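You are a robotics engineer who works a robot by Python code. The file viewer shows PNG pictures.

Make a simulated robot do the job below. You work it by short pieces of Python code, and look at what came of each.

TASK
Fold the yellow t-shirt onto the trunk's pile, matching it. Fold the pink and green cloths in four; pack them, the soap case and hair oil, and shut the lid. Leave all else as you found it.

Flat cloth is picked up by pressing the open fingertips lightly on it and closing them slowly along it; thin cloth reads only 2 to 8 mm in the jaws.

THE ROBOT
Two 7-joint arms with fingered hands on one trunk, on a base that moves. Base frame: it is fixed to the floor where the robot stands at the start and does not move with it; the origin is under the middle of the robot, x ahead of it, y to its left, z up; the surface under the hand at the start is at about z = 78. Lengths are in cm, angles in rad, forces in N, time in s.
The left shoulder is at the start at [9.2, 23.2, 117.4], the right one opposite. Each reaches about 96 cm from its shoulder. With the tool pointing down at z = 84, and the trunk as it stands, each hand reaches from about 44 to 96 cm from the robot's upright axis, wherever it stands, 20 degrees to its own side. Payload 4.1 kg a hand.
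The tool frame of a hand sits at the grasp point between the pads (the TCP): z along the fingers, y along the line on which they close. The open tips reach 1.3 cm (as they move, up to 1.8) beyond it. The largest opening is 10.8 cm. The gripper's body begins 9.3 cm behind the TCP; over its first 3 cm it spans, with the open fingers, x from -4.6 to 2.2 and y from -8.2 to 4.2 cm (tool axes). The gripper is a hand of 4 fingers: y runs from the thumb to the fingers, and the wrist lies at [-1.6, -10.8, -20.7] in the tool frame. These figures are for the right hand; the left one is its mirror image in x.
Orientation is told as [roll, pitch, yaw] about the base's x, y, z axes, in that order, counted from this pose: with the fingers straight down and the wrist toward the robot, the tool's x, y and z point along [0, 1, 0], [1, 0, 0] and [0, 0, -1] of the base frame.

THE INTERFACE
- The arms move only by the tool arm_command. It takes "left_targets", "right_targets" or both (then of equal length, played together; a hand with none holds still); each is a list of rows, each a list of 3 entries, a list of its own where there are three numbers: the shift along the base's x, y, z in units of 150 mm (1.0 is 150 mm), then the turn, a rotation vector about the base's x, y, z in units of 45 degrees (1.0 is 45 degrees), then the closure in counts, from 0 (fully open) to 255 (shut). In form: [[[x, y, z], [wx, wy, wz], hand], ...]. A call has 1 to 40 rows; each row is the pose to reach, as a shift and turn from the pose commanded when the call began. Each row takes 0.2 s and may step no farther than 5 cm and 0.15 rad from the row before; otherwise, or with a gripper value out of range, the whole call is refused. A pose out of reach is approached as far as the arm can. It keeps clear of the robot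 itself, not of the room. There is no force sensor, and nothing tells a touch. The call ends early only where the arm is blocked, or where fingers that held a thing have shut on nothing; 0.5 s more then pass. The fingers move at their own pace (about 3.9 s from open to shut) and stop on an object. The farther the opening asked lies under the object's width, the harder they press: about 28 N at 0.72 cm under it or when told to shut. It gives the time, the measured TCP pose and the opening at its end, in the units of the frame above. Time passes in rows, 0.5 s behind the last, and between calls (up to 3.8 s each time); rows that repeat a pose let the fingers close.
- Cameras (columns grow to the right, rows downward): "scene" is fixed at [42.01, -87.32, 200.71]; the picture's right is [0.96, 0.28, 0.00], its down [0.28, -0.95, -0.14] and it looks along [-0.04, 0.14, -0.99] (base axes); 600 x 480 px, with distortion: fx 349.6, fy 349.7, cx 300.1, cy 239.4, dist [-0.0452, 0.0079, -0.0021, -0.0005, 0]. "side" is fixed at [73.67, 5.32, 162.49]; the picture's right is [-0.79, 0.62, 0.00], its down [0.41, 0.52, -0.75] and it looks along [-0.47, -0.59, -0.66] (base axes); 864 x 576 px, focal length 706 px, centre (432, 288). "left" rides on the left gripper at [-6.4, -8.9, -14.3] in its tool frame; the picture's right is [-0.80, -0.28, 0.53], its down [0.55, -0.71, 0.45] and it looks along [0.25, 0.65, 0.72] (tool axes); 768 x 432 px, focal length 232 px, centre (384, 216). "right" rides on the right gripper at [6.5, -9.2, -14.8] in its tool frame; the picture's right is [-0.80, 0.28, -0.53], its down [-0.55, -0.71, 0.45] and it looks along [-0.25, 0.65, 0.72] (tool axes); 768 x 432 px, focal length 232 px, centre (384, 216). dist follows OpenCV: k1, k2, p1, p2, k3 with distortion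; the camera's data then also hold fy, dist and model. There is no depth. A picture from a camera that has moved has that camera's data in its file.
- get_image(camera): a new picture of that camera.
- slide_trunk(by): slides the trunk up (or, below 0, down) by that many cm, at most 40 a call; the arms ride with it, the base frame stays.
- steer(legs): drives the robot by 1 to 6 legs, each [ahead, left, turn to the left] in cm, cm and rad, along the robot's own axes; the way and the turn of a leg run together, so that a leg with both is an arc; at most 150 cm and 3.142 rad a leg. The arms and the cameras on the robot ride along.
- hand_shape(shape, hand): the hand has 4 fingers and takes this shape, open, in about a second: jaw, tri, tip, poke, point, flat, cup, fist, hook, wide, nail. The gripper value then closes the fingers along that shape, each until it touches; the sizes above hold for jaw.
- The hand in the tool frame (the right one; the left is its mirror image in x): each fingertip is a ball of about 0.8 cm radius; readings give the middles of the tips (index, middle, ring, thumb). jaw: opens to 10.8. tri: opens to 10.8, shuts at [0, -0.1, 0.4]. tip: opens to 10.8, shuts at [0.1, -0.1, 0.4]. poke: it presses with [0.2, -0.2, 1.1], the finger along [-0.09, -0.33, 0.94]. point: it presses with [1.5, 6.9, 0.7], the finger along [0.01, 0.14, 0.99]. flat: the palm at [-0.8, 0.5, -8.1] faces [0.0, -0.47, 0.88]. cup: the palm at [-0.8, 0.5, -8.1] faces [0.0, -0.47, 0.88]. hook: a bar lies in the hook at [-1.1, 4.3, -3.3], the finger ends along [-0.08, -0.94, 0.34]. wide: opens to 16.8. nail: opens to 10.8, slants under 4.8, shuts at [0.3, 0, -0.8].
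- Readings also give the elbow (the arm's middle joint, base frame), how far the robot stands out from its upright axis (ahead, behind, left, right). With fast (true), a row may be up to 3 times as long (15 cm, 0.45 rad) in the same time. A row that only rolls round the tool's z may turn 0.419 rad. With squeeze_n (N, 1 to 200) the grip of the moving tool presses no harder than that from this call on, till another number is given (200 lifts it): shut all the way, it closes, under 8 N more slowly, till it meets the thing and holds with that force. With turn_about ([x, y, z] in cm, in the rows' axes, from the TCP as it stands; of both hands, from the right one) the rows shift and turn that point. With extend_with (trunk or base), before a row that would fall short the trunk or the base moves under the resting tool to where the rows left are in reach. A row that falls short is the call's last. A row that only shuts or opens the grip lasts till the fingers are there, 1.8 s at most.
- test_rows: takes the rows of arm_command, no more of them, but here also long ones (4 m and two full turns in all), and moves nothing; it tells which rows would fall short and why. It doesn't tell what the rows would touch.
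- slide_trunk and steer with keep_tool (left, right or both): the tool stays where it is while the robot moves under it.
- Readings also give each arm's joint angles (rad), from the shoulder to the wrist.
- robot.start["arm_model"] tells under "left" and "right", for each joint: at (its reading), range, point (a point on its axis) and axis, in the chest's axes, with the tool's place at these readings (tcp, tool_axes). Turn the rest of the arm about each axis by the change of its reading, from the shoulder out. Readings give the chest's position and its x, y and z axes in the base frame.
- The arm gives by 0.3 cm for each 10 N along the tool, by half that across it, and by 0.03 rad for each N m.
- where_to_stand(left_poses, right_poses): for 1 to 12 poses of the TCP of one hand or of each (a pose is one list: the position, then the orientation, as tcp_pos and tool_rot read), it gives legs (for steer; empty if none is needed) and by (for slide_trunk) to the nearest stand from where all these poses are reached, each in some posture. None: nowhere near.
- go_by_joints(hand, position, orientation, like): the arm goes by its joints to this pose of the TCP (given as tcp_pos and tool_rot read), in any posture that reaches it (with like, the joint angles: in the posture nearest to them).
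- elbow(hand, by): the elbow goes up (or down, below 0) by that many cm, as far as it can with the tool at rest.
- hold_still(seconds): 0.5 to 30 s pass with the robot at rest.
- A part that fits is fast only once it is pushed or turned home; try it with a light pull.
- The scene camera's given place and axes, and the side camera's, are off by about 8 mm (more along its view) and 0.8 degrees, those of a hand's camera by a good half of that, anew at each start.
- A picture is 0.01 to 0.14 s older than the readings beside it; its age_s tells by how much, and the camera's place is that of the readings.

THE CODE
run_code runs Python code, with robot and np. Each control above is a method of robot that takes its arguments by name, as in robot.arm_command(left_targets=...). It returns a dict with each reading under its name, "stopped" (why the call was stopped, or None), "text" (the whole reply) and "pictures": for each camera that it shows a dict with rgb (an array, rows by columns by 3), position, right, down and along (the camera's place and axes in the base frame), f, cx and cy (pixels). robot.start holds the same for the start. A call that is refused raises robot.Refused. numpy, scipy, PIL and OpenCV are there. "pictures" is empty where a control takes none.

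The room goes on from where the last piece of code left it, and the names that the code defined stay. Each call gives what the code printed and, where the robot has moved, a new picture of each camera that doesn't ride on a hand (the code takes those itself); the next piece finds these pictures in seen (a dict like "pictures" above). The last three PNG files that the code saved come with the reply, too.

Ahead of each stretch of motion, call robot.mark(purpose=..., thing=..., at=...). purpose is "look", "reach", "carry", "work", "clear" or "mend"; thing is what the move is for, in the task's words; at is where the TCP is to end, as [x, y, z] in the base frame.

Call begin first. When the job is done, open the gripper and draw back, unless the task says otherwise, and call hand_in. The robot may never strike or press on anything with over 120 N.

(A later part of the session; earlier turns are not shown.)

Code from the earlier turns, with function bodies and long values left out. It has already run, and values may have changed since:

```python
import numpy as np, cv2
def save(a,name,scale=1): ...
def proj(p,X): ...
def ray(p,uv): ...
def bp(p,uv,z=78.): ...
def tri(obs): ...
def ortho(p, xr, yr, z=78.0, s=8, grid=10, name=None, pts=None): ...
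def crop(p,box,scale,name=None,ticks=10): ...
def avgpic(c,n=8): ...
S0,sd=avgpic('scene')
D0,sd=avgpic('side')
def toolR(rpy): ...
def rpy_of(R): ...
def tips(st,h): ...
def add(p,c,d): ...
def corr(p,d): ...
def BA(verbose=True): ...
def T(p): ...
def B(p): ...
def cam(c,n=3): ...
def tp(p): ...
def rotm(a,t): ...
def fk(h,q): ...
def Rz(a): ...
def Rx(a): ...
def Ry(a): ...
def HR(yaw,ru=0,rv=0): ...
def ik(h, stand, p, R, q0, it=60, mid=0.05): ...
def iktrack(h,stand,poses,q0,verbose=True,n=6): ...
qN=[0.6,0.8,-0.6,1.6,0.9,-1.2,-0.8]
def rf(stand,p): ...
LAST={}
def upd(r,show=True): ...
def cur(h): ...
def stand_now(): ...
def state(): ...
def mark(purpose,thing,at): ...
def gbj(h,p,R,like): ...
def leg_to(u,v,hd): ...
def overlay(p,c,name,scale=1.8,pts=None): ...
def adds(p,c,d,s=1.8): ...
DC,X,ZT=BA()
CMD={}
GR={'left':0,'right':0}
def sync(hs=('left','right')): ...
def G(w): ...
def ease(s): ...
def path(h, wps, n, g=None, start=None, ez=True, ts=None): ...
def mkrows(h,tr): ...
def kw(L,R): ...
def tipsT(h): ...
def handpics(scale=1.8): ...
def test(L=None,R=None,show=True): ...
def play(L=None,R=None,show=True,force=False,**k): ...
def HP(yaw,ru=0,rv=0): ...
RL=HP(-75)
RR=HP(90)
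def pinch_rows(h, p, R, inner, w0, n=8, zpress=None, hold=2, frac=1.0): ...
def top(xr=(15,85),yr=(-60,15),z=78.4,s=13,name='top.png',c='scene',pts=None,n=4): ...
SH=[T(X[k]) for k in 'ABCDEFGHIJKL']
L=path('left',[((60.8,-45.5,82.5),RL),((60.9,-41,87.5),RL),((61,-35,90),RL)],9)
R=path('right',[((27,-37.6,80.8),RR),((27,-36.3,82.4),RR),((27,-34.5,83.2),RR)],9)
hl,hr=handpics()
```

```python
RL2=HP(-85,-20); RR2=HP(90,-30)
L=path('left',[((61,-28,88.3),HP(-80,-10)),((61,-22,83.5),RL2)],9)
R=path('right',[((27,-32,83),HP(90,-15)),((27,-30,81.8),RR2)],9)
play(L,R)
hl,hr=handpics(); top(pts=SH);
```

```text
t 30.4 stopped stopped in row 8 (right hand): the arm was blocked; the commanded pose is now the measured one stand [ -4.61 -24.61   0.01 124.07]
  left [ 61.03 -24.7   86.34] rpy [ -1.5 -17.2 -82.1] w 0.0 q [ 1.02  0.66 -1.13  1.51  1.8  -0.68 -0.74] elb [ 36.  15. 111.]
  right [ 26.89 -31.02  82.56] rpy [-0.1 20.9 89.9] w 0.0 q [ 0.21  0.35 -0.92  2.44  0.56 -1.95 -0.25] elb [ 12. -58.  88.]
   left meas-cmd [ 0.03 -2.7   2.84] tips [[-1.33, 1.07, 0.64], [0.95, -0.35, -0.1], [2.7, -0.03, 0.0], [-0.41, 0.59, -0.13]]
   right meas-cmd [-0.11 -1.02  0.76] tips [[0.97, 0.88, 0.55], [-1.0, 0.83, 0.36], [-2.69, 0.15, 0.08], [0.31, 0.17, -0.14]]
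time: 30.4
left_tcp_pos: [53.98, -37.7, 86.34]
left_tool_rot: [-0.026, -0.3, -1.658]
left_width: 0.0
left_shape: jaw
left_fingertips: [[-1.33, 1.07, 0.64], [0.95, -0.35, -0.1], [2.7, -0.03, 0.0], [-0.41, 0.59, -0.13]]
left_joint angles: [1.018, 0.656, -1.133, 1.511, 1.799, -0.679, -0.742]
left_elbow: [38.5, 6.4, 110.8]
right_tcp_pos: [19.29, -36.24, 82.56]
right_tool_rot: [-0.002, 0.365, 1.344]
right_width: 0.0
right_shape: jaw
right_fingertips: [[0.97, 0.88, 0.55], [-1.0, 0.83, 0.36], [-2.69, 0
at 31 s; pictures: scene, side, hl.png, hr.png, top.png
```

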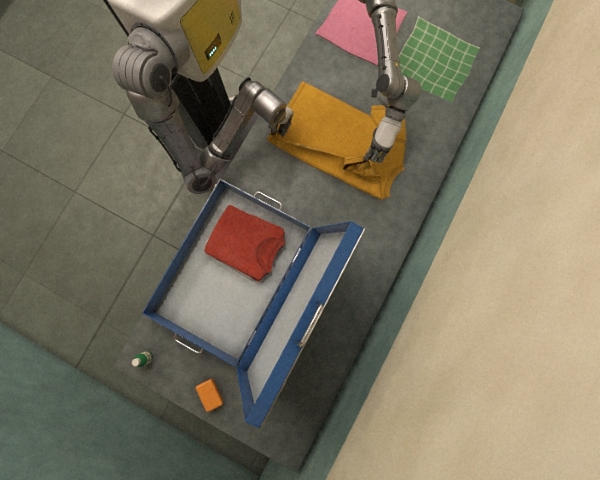

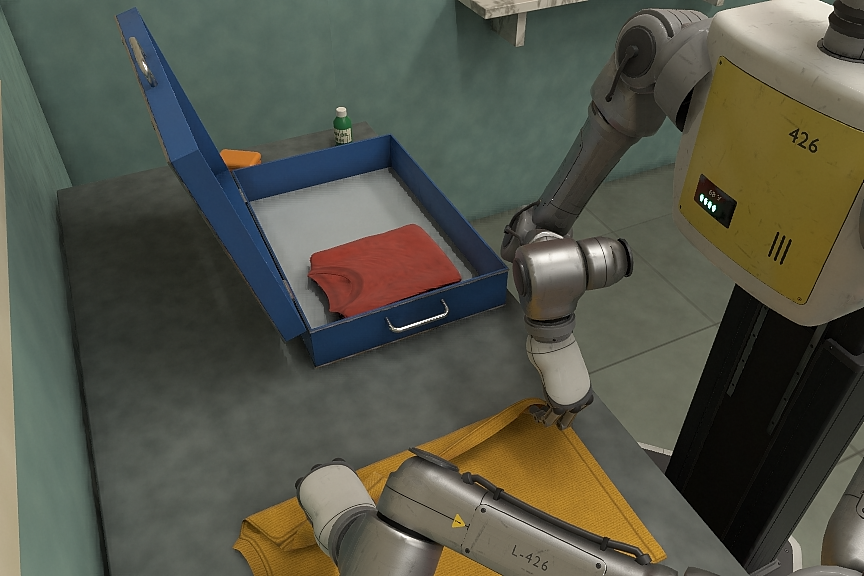

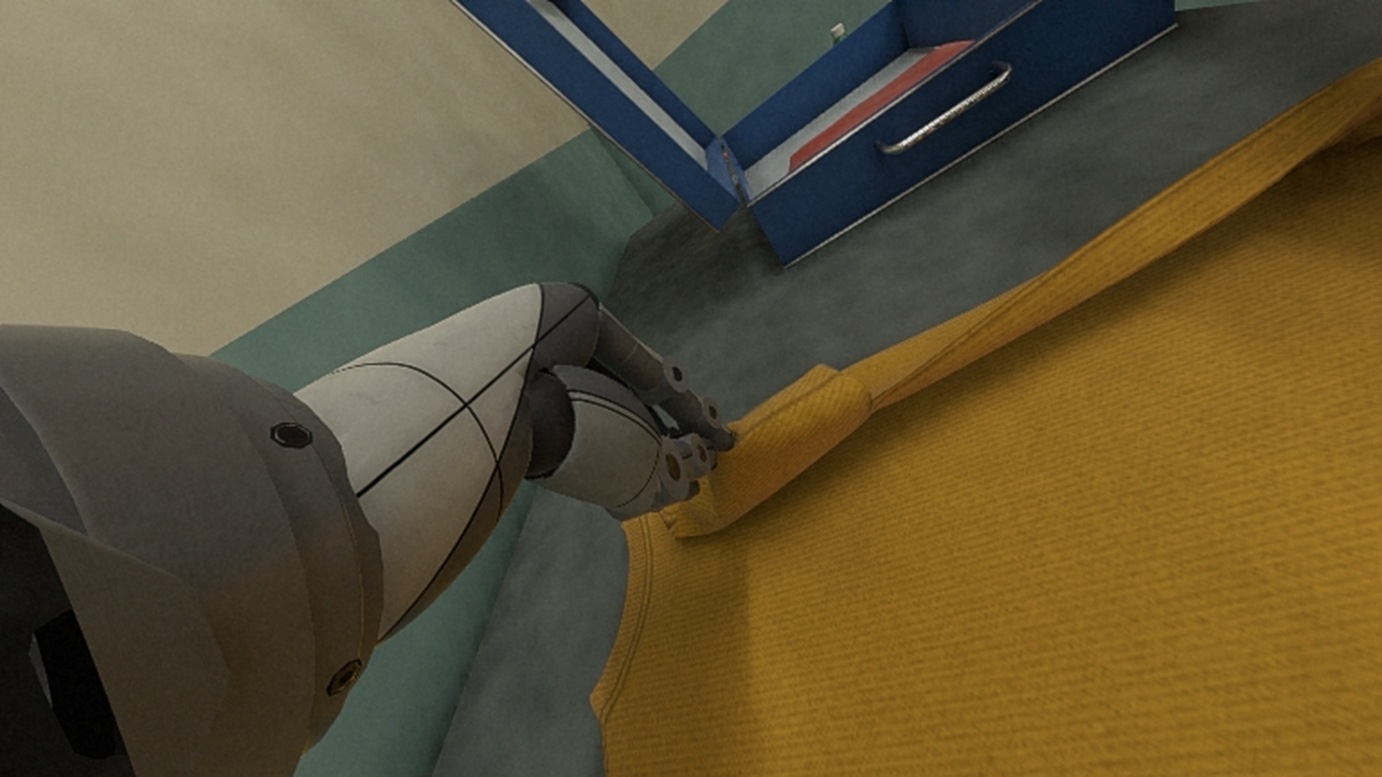

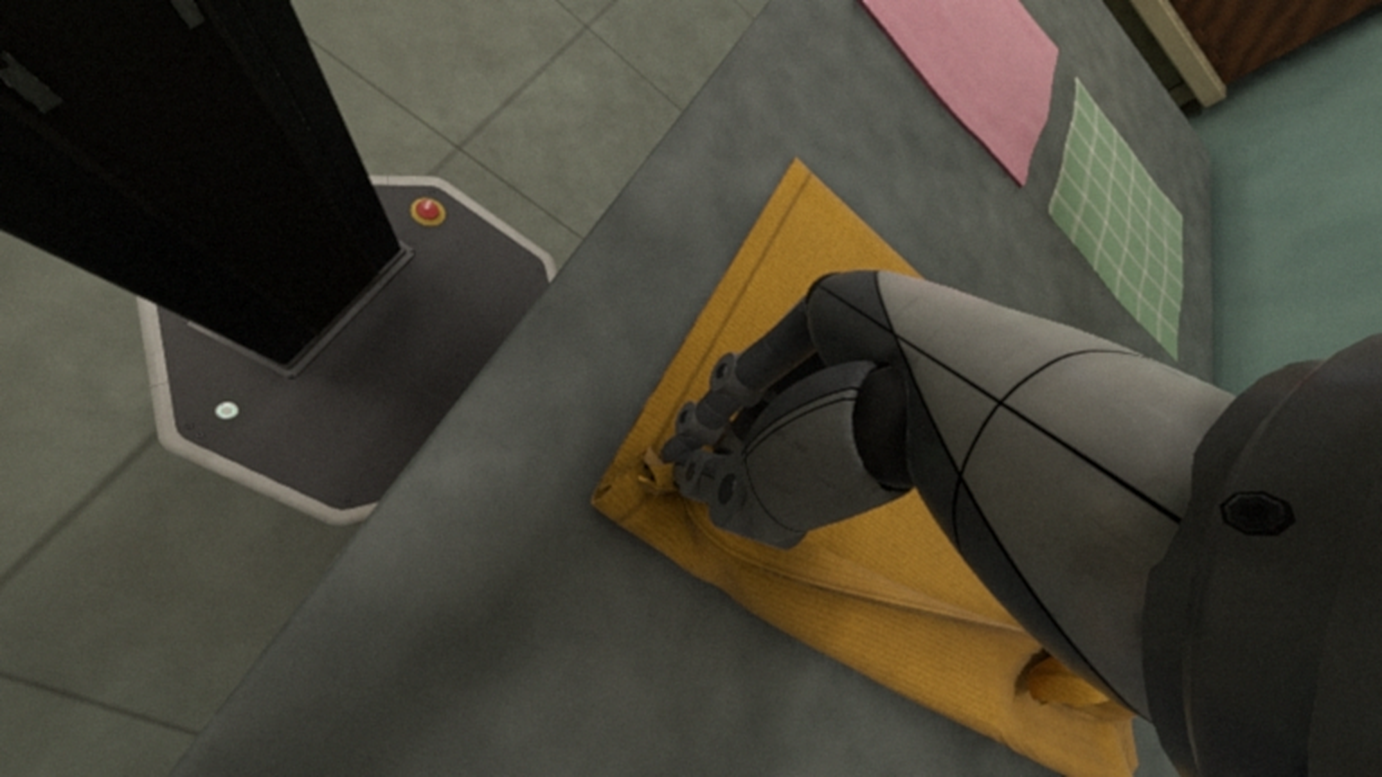

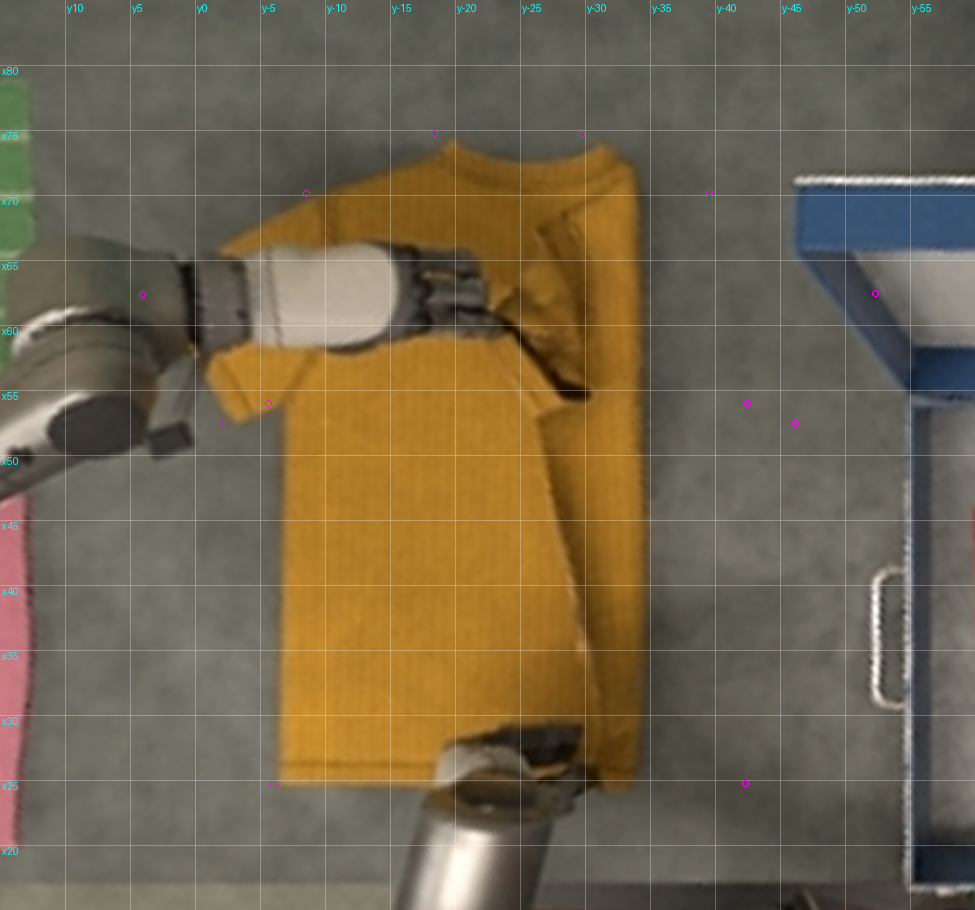

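```python
S1,_=avgpic('scene',6); D1,_=avgpic('side',3)
def shift(a,b,box):
    x0,y0,x1,y1=box
    A=cv2.cvtColor(a['rgb'][y0:y1,x0:x1],cv2.COLOR_RGB2GRAY).astype(np.float32); Bq=cv2.cvtColor(b['rgb'][y0:y1,x0:x1],cv2.COLOR_RGB2GRAY).astype(np.float32)
    W=np.eye(2,3,dtype=np.float32); cv2.findTransformECC(A,Bq,W,cv2.MOTION_TRANSLATION); return W[:,2]
print('trunk shift px',shift(S0,S1,(135,290,210,360)),shift(S0,S1,(225,330,300,435)),shift(S0,S1,(205,200,320,290)),shift(D0,D1,(370,125,410,175)))
for stand in [(-8,-24,15,128),(-6,-22,15,130),(-8,-18,10,128),(-5,-20,20,130)]:
    print(stand)
    iktrack('right',stand,[((61,-1,79.3),HR(80)),((61,-15,90),HR(80)),((61,-27,84),HR(85,20))],qN)
    iktrack('left',stand,[((27,-10,79.3),HR(-90)),((27,-15,83.5),HR(-90)),((27,-19,82),HR(-90,20))],qN)
```

```text
trunk shift px [ 0.03 -0.08] [0.08 0.16] [0.21 0.24] [0.06 0.07]
(-8, -24, 15, 128)
right [61.  -1.  79.3] err 0.00 margin 0.50 q [ 0.89  0.1  -0.7   0.92  0.97 -0.96 -0.54] elbow [ 35. -34. 105.]
right [ 61. -15.  90.] err 0.00 margin 0.75 q [ 0.74  0.45 -0.59  1.53  1.04 -1.26 -0.38] elbow [ 36. -49. 105.]
right [ 61. -27.  84.] err 0.00 margin 0.89 q [ 0.49  0.6  -0.34  1.44  1.54 -1.12 -0.99] elbow [ 30. -58. 102.]
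left [ 27.  -10.   79.3] err 0.00 margin 0.36 q [ 0.31  0.58 -0.9   2.15  1.02 -1.3  -0.68] elbow [ 2. 22. 97.]
left [ 27.  -15.   83.5] err 0.00 margin 0.29 q [ 0.39  0.51 -0.96  2.22  0.97 -1.36 -0.5 ] elbow [ 5. 20. 97.]
left [ 27. -19.  82.] err 0.00 margin 0.39 q [ 0.58  0.32 -1.23  2.12  0.75 -1.6  -0.21] elbow [13. 14. 98.]
(-6, -22, 15, 130)
right [61.  -1.  79.3] err 0.00 margin 0.54 q [ 0.79  0.14 -0.71  1.04  0.92 -0.97 -0.5 ] elbow [ 36. -35. 105.]
right [ 61. -15.  90.] err 0.00 margin 0.76 q [ 0.66  0.48 -0.59  1.61  1.02 -1.25 -0.38] elbow [ 36. -49. 105.]
right [ 61. -27.  84.] err 0.00 margin 0.91 q [ 0.42  0.63 -0.34  1.48  1.56 -1.1  -1.02] elbow [ 30. -58. 103.]
left [ 27.  -10.   79.3] err 0.00 margin 0.37 q [ 0.27  0.55 -0.95  2.15  0.94 -1.28 -0.67] elbow [ 2. 23. 98.]
left [ 27.  -15.   83.5] err 0.00 margin 0.30 q [ 0.34  0.47 -1.01  2.22  0.88 -1.35 -0.5 ] elbow [ 6. 20. 97.]
left [ 27. -19.  82.] err 0.00 margin 0.41 q [ 0.51  0.27 -1.27  2.09  0.66 -1.6  -0.22] elbow [13. 14. 98.]
(-8, -18, 10, 128)
right [61.  -1.  79.3] err 0.00 margin 0.52 q [ 0.87  0.12 -0.72  0.98  1.01 -1.   -0.59] elbow [ 34. -33. 105.]
right [ 61. -15.  90.] err 0.00 margin 0.73 q [ 0.75  0.47 -0.6   1.52  1.11 -1.27 -0.47] elbow [ 34. -47. 105.]
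right [ 61. -27.  84.] err 0.00 margin 0.81 q [ 0.55  0.59 -0.35  1.35  1.6  -1.19 -1.1 ] elbow [ 29. -55. 103.]
left [ 27.  -10.   79.3] err 0.00 margin 0.34 q [ 0.27  0.52 -0.94  2.18  0.88 -1.3  -0.55] elbow [ 5. 25. 96.]
left [ 27.  -15.   83.5] err 0.00 margin 0.28 q [ 0.36  0.44 -1.    2.23  0.84 -1.37 -0.39] elbow [ 8. 22. 95.]
left [ 27. -19.  82.] err 0.00 margin 0.39 q [ 0.56  0.25 -1.24  2.08  0.68 -1.62 -0.12] elbow [16. 15. 97.]
(-5, -20, 20, 130)
right [61.  -1.  79.3] err 0.00 margin 0.68 q [ 0.66  0.28 -0.66  1.28  0.87 -1.02 -0.41] elbow [ 37. -37. 102.]
right [ 61. -15.  90.] err 0.00 margin 0.75 q [ 0.53  0.61 -0.51  1.76  1.03 -1.25 -0.33] elbow [ 37. -50. 104.]
right [ 61. -27.  84.] err 0.00 margin 0.93 q [ 0.27  0.73 -0.25  1.59  1.6  -1.08 -1.02] elbow [ 31. -59. 103.]
left [ 27.  -10.   79.3] err 0.00 margin 0.40 q [ 0.32  0.46 -1.03  2.11  0.91 -1.31 -0.66] elbow [ 2. 22. 97.]
left [ 27.  -15.   83.5] err 0.00 margin 0.34 q [ 0.38  0.38 -1.09  2.17  0.86 -1.37 -0.49] elbow [ 6. 20. 97.]
left [ 27. -19.  82.] err 0.00 margin 0.41 q [ 0.55  0.17 -1.34  2.03  0.66 -1.6  -0.22] elbow [13. 14. 98.]
at 31 s; pictures: none, as the robot has not moved
```

```python
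sync()
pl,Rl=CMD['left']; pr,Rr=CMD['right']
mark('clear','yellow t-shirt',(61,-21,91))
L=path('left',[((61,-23.8,84.3),Rl)],3); L+=path('left',[((61,-21.3,85),Rl)],5,G(5),start=L[-1][:2])
R=[(pr,Rr,255)]*3+[(pr,Rr,G(3.5))]*5
play(L,R)
upd(robot.slide_trunk(by=6)); sync()
hl,hr=handpics(); top(pts=SH);
```

```text
t 34.0 stopped None stand [ -4.61 -24.61   0.01 124.07]
  left [ 61.   -21.34  85.02] rpy [ -1.5 -17.2 -82.2] w 4.96 q [ 0.97  0.69 -1.09  1.5   1.84 -0.72 -0.83] elb [ 35.  16. 110.]
  right [ 26.91 -30.93  82.57] rpy [-0.1 20.9 89.9] w 3.53 q [ 0.21  0.35 -0.92  2.44  0.56 -1.95 -0.25] elb [ 12. -58.  88.]
   left meas-cmd [ 0.   -0.04  0.02] tips [[-0.84, 3.33, 0.26], [0.95, 3.19, 0.37], [2.81, 3.5, 0.02], [0.28, -3.31, 0.29]]
   right meas-cmd [0.01 0.08 0.01] tips [[0.9, 2.66, 0.42], [-0.98, 2.45, 0.35], [-2.88, 2.63, 0.08], [-0.18, -2.61, 0.2]]
t 35.3 stopped None stand [ -4.61 -24.61   0.01 130.1 ]
  left [ 61.05 -21.35  90.94] rpy [ -1.7 -17.3 -82.1] w 4.96 q [ 0.97  0.69 -1.09  1.5   1.85 -0.72 -0.83] elb [ 35.  17. 116.]
  right [ 26.91 -30.9   88.54] rpy [-0.1 20.9 89.9] w 3.51 q [ 0.21  0.35 -0.92  2.44  0.56 -1.95 -0.25] elb [ 12. -58.  94.]
at 35 s; pictures: scene, side, hl.png, hr.png, top.png
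```

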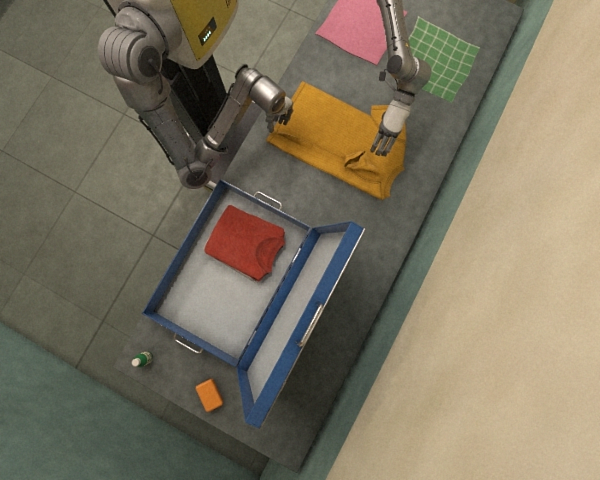

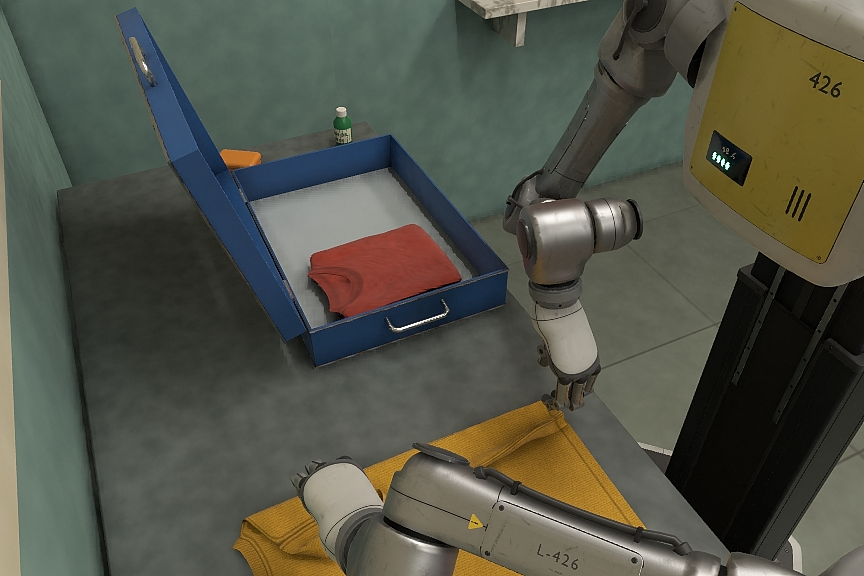

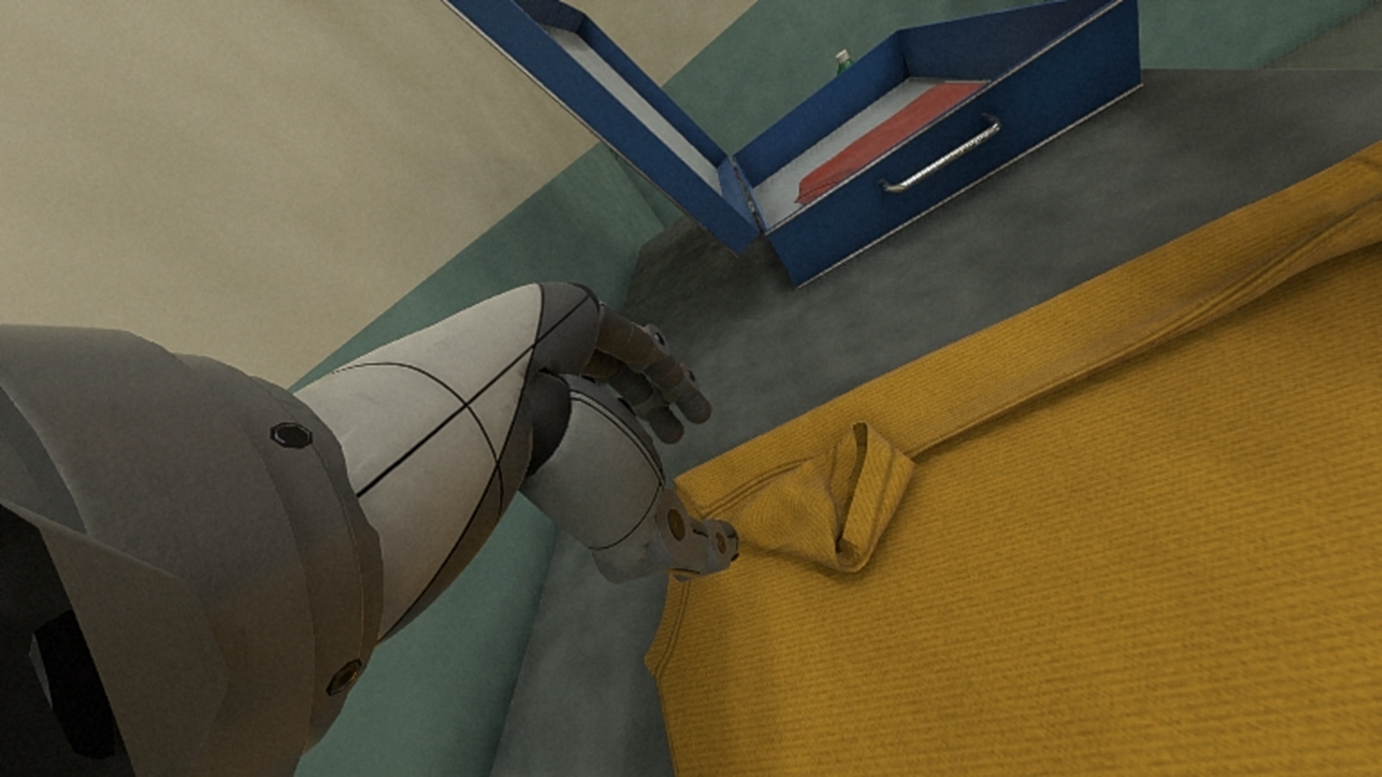

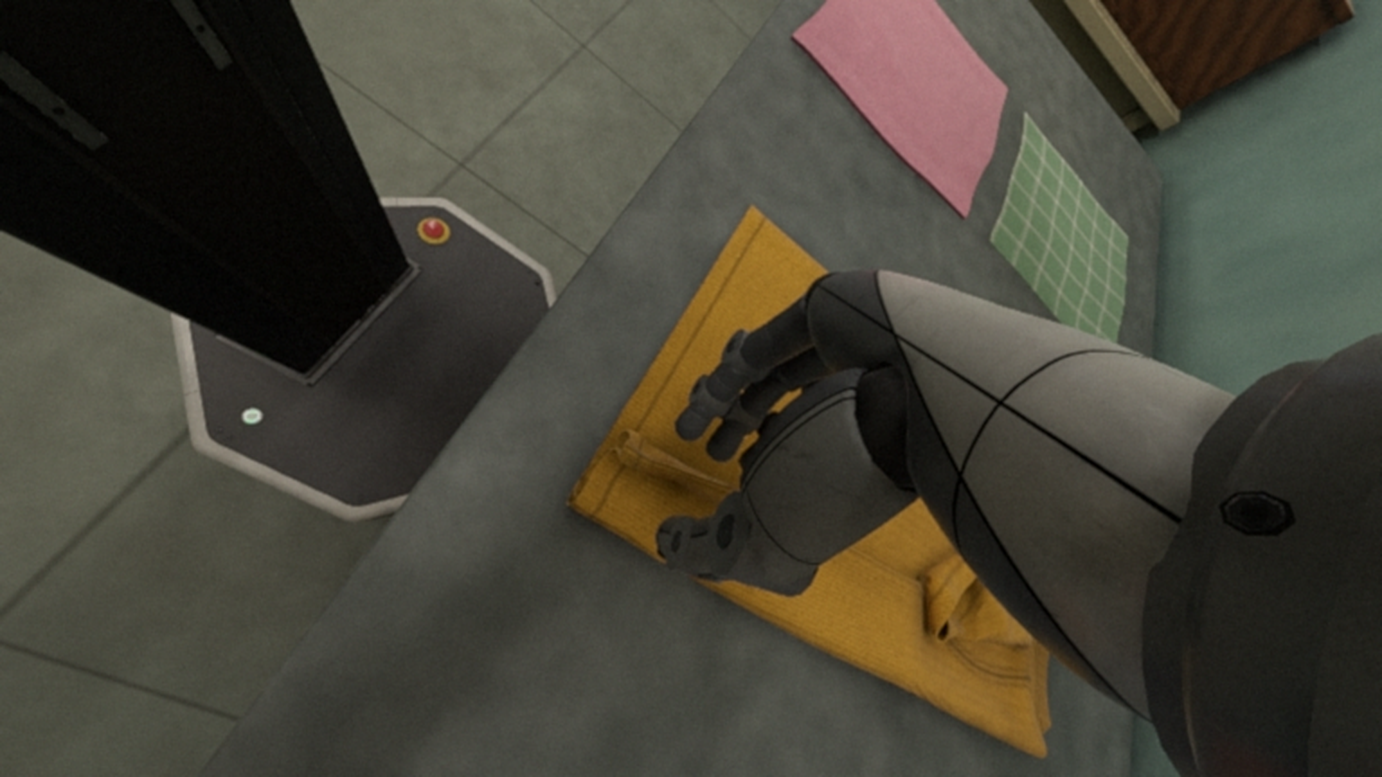

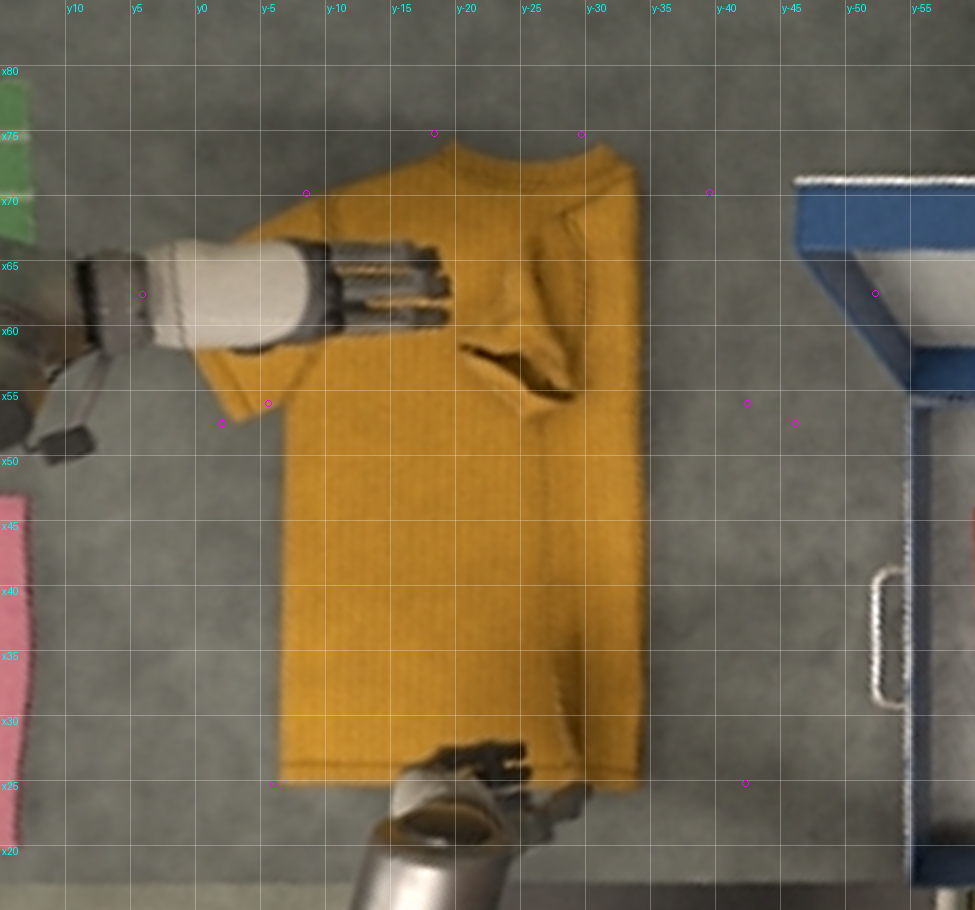

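```python
crop(hl,(360,200,540,350),7,'c1.png',20); crop(hr,(480,260,620,432),6,'c2.png',20); crop(hr,(300,200,440,320),7,'c3.png',20)
Sx=tp(cam('scene',6))
def spx(u,v,z=78.4,p=None): return proj(p or Sx,[u,v,z])[0]
for n,ob in dict(cuffTop=[(hl,(861/1.8,422/1.8)),(hr,(941/1.8,641/1.8)),(Sx,spx(54.4,-29.2))],cuffTip=[(hl,(843/1.8,566/1.8)),(Sx,spx(58.3,-20.3))],hem=[(hr,(630/1.8,432/1.8)),(Sx,spx(25.3,-28.8))]).items():
    print(n,tri(ob))
```

```text
cuffTop (array([ 54.53, -29.95,  80.54]), [0.08902075749538971, 0.09748973289733487, 0.06709563742865061])
cuffTip (array([ 58.54, -20.99,  80.06]), [0.21480307021681677, 0.2148030702168256])
hem (array([ 25.4 , -28.66,  78.57]), [0.20357760061213362, 0.20357760061211516])
at 35 s; pictures: c1.png, c2.png, c3.png
```

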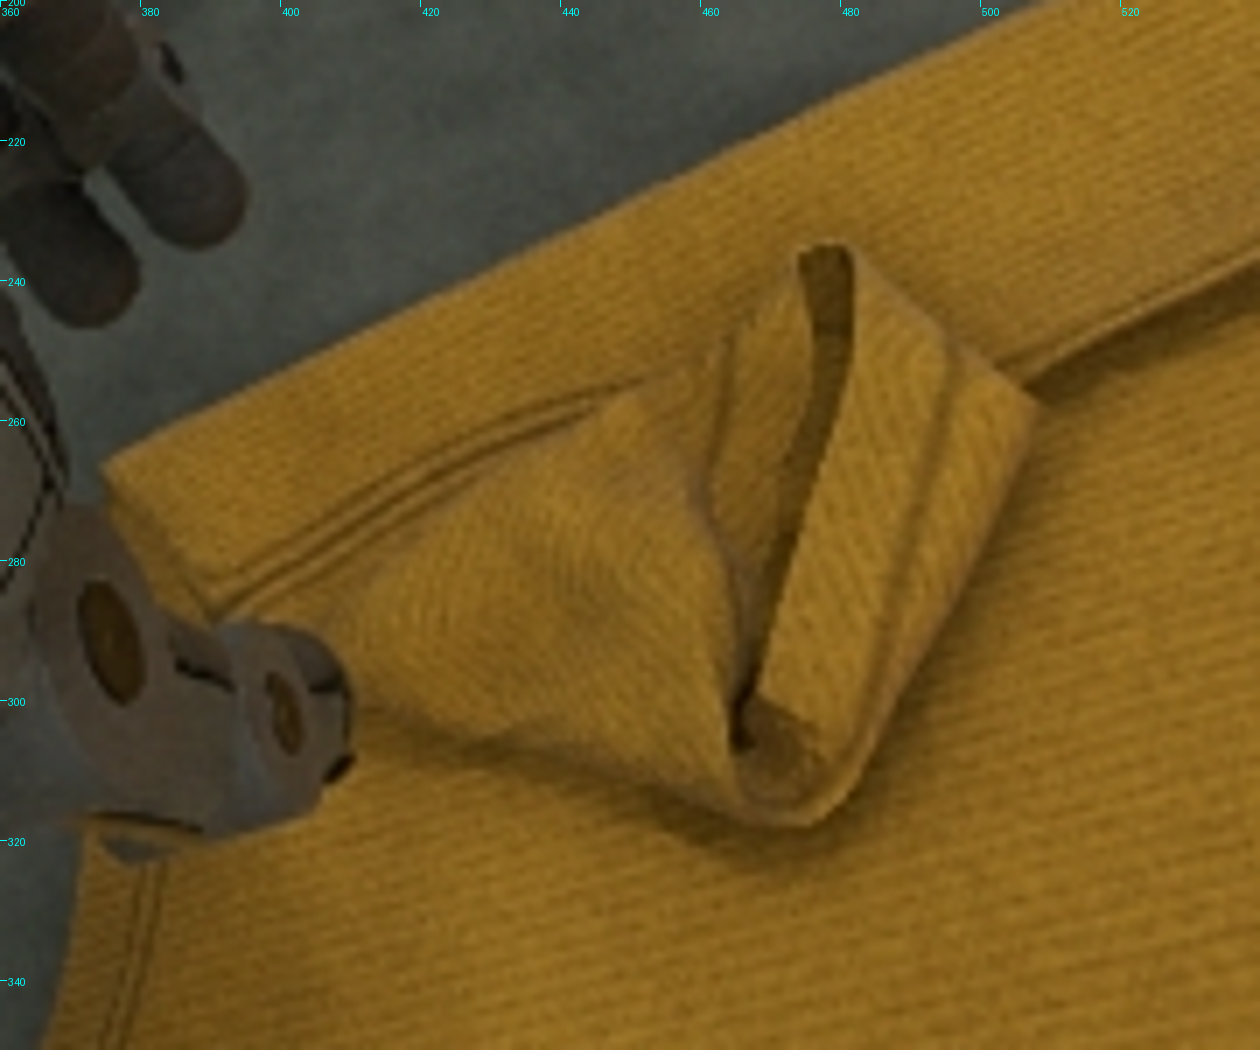

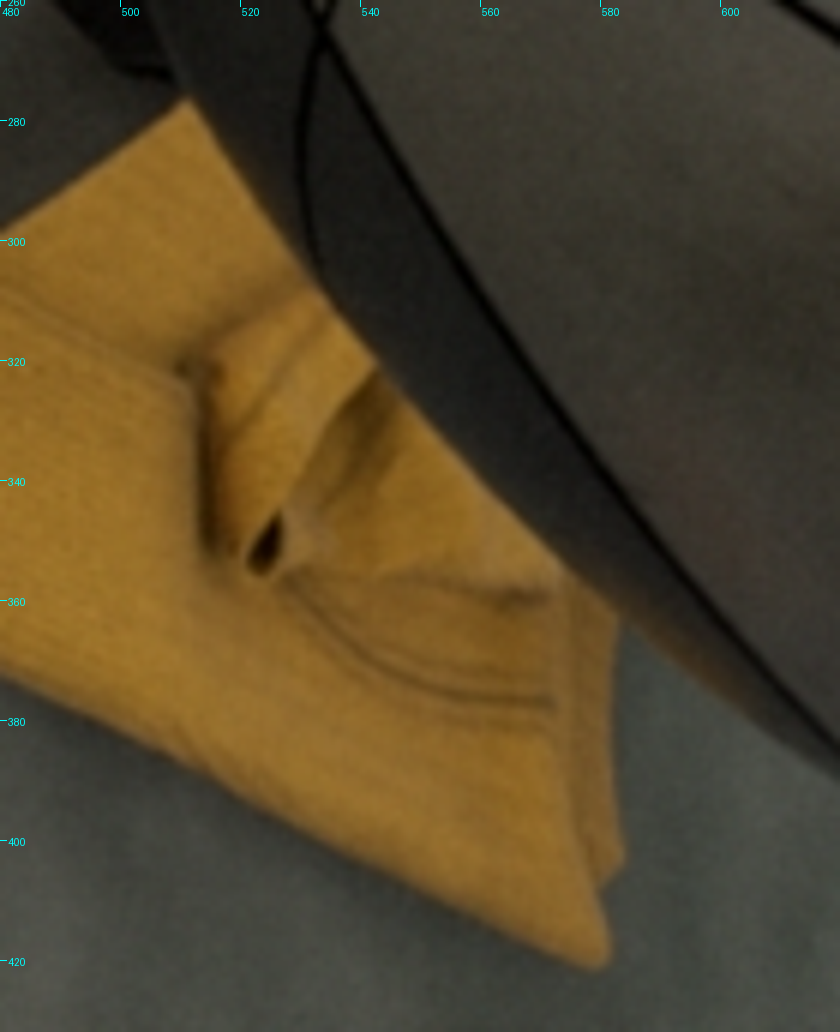

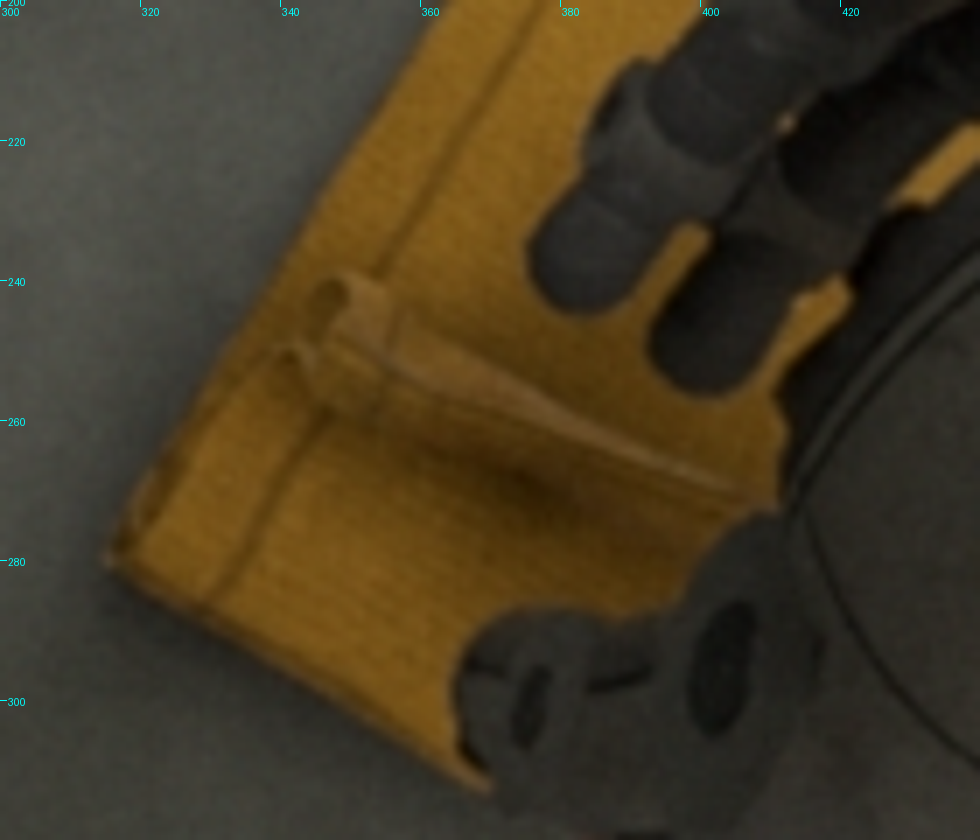

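```python
RL=HP(-85); RR=HP(90)
L=path('left',[((58.5,-29,87),RL),((57.2,-32.2,82.5),RL),((57.2,-32.2,80.1),RL)],10,G(0.8))
R=path('right',[((26.8,-31.8,85.5),RR),((26.6,-32.4,82.5),RR),((26.6,-32.4,80.1),RR)],10,G(0.8))
mark('work','yellow t-shirt',(57,-17,80))
play(L,R)
L=path('left',[((57,-29,80.0),RL),((57,-19,79.95),RL),((57,-16,81),RL),((56.5,-13,86),RL)],14)
R=path('right',[((26.6,-31,80.0),RR),((26.6,-25.5,79.95),RR),((27,-24,81),RR),((30,-23,86),RR)],14)
print(LAST['right_elbow'])
if T(LAST['right_elbow'])[0]<9 or T(LAST['right_elbow'])[2]>95:
    play(L,R)
hl,hr=handpics(); top(pts=SH);
```

```text
t 38.3 stopped None stand [ -4.61 -24.61   0.01 130.07]
  left [ 57.17 -32.18  80.11] rpy [  0.1  -2.1 -85.1] w 0.84 q [ 1.05  0.38 -1.4   1.32  1.46 -0.64 -0.48] elb [ 38.   5. 113.]
  right [ 26.57 -32.46  80.13] rpy [-0.2 -2.  90.1] w 0.76 q [-0.05  0.55 -0.74  2.31  0.77 -1.31 -0.64] elb [  2. -66.  96.]
   left meas-cmd [-0.03  0.02  0.01] tips [[-0.75, 1.03, 0.49], [0.94, 1.2, 0.42], [2.81, 1.16, 0.02], [0.04, -1.32, 0.38]]
   right meas-cmd [-0.03 -0.06  0.03] tips [[0.86, 1.07, 0.38], [-1.03, 1.28, 0.38], [-2.74, 1.25, 0.14], [-0.02, -1.28, 0.39]]
[-12.6, -65.1, 96.2]
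t 42.2 stopped None stand [ -4.61 -24.61   0.01 130.07]
  left [ 56.48 -12.96  86.03] rpy [  0.   -1.7 -85.2] w 0.84 q [ 1.    0.83 -1.31  1.66  1.65 -0.72 -0.68] elb [ 34.  21. 119.]
  right [ 30.   -23.11  86.02] rpy [-0.3 -1.9 90.1] w 0.76 q [ 0.14  0.33 -0.82  2.29  0.68 -1.49 -0.43] elb [ 10. -58.  94.]
   left meas-cmd [-0.02  0.04  0.03] tips [[-0.75, 1.03, 0.49], [0.94, 1.2, 0.42], [2.81, 1.16, 0.02], [0.04, -1.32, 0.38]]
   right meas-cmd [-0.   -0.11  0.02] tips [[0.86, 1.07, 0.38], [-1.03, 1.28, 0.38], [-2.74, 1.25, 0.14], [-0.02, -1.28, 0.39]]
at 42 s; pictures: scene, side, hl.png, hr.png, top.png
```

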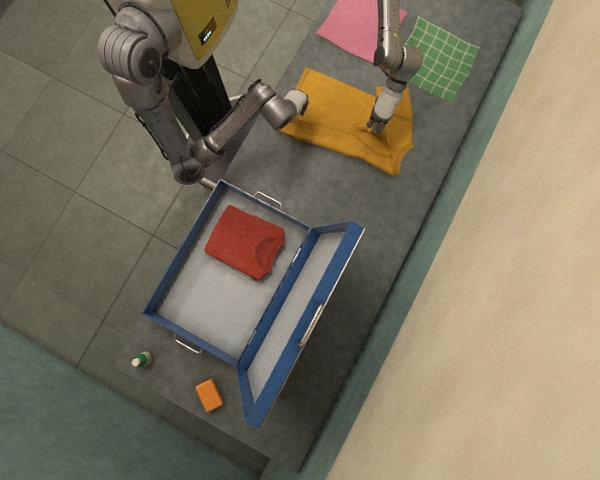

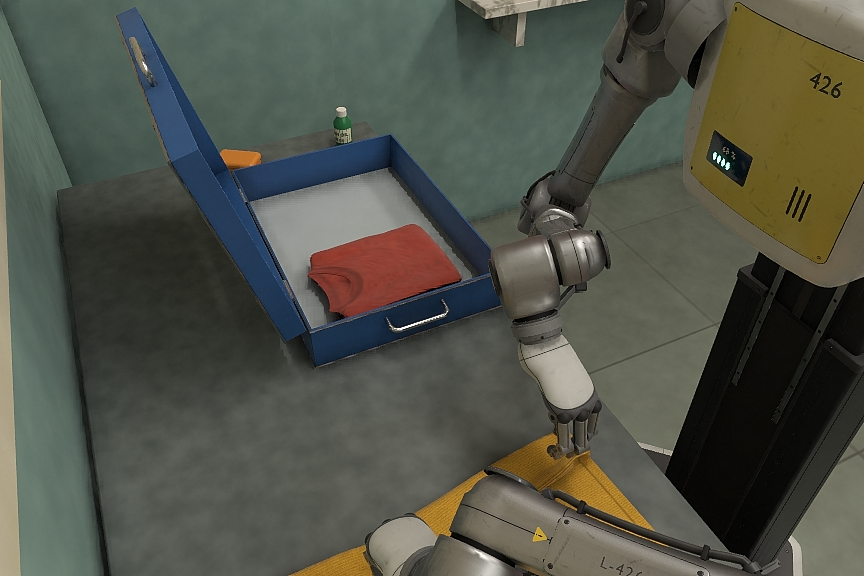

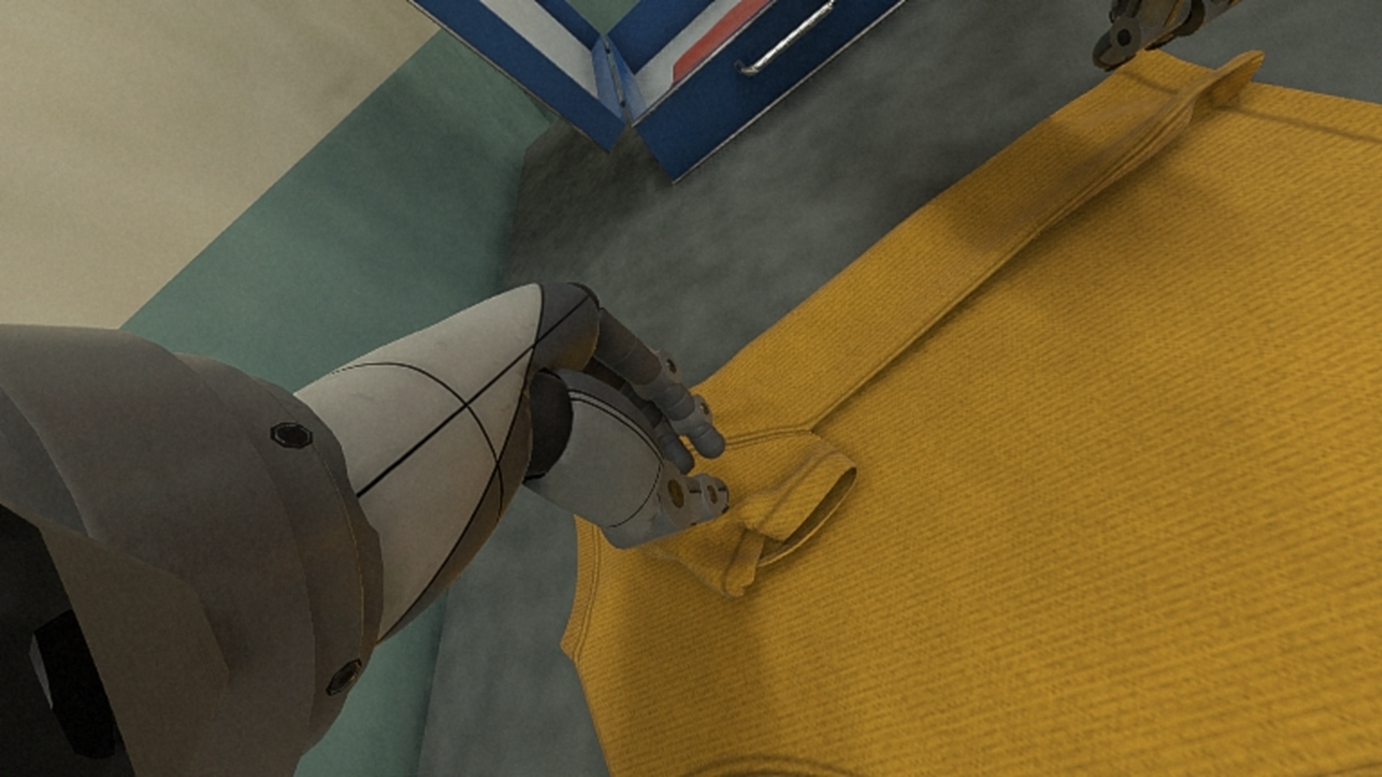

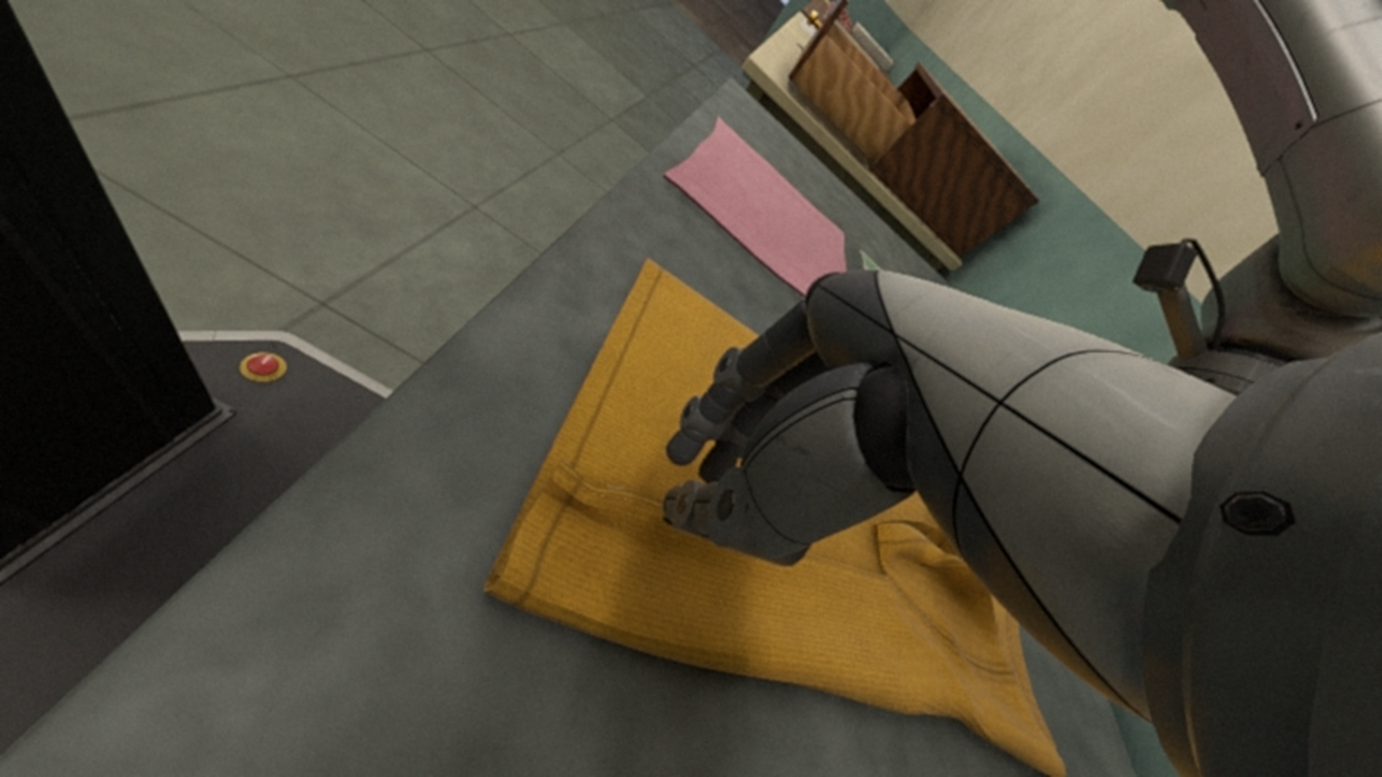

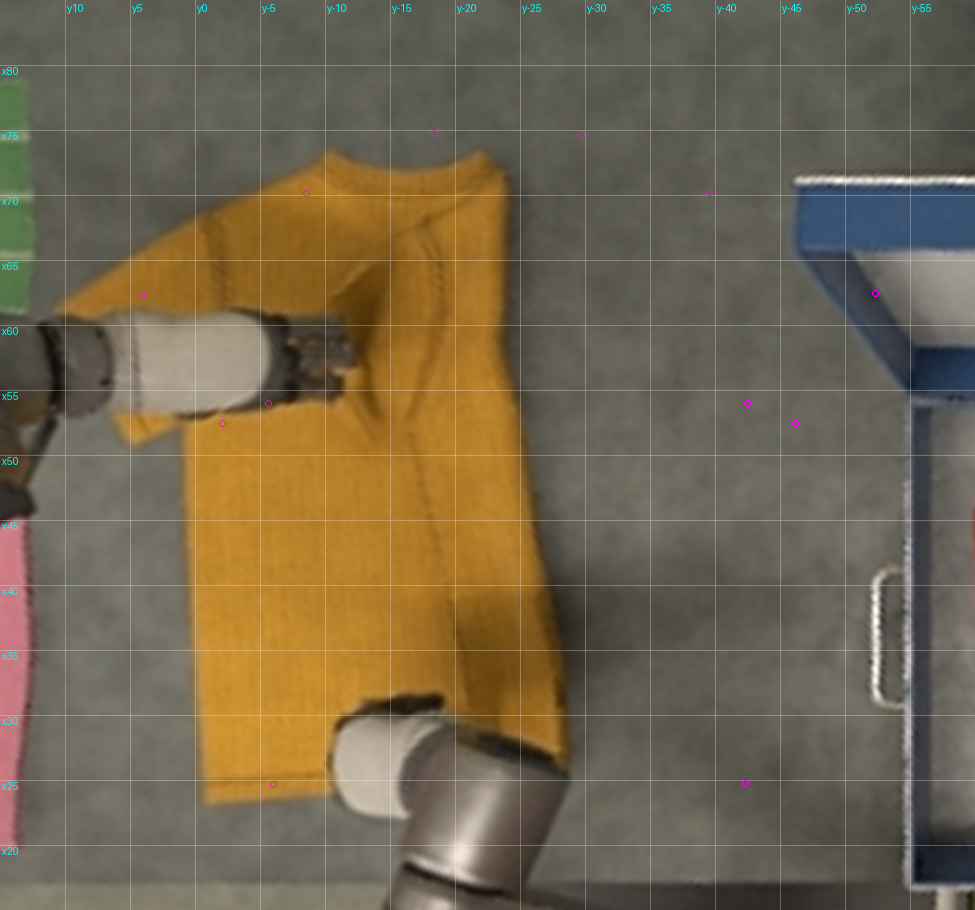

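```python
for stand in [(-4,-11,15,130)]:
    iktrack('right',stand,[((57,6,79.3),HR(120)),((57,-6,90),HR(105,15)),((57,-18,83),HR(95,40))],LAST['right_joint angles'])
    iktrack('left',stand,[((26,-3,79.3),HR(-87)),((26,-9,83.5),HR(-87,20)),((26,-13,81),HR(-87,45))],LAST['left_joint angles'])
mark('reach','yellow t-shirt',(57,6,79.5))
upd(robot.steer(legs=[leg_to(-4,-11,15)])); sync()
Sx=top(xr=(15,85),yr=(-45,25),s=14)
hl,hr=handpics()
```

```text
right [57.   6.  79.3] err 0.00 margin 0.60 q [ 0.81  0.2  -0.72  1.08  1.28 -1.31 -1.2 ] elbow [ 39. -26. 106.]
right [57. -6. 90.] err 0.00 margin 0.73 q [ 0.53  0.54 -0.45  1.7   1.43 -1.28 -0.94] elbow [ 35. -43. 103.]
right [ 57. -18.  83.] err 0.00 margin 0.71 q [ 0.26  0.56 -0.12  1.39  1.9  -1.29 -1.52] elbow [ 27. -48. 100.]
left [26.  -3.  79.3] err 0.00 margin 0.31 q [ 0.66  0.7  -1.55  2.2   0.71 -0.82 -0.11] elbow [ 14.  39. 106.]
left [26.  -9.  83.5] err 0.00 margin 0.31 q [ 0.81  0.37 -1.59  2.2   0.69 -1.38  0.2 ] elbow [ 23.  28. 105.]
left [ 26. -13.  81.] err 0.00 margin 0.34 q [ 0.96 -0.   -1.72  1.87  0.88 -1.67  0.35] elbow [ 29.  14. 107.]
t 44.0 stopped None stand [ -4.5  -10.63  14.96 130.07]
  left [51.95 16.43 85.99] rpy [  0.   -1.8 -70. ] w 0.84 q [ 1.    0.83 -1.31  1.66  1.65 -0.72 -0.68] elb [ 21.  43. 119.]
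  right [29.02 -0.28 86.04] rpy [  0.   -1.7 105.1] w 0.76 q [ 0.14  0.33 -0.82  2.29  0.68 -1.5  -0.43] elb [ 19. -39.  94.]
at 44 s; pictures: scene, side, top.png, hl.png, hr.png
```

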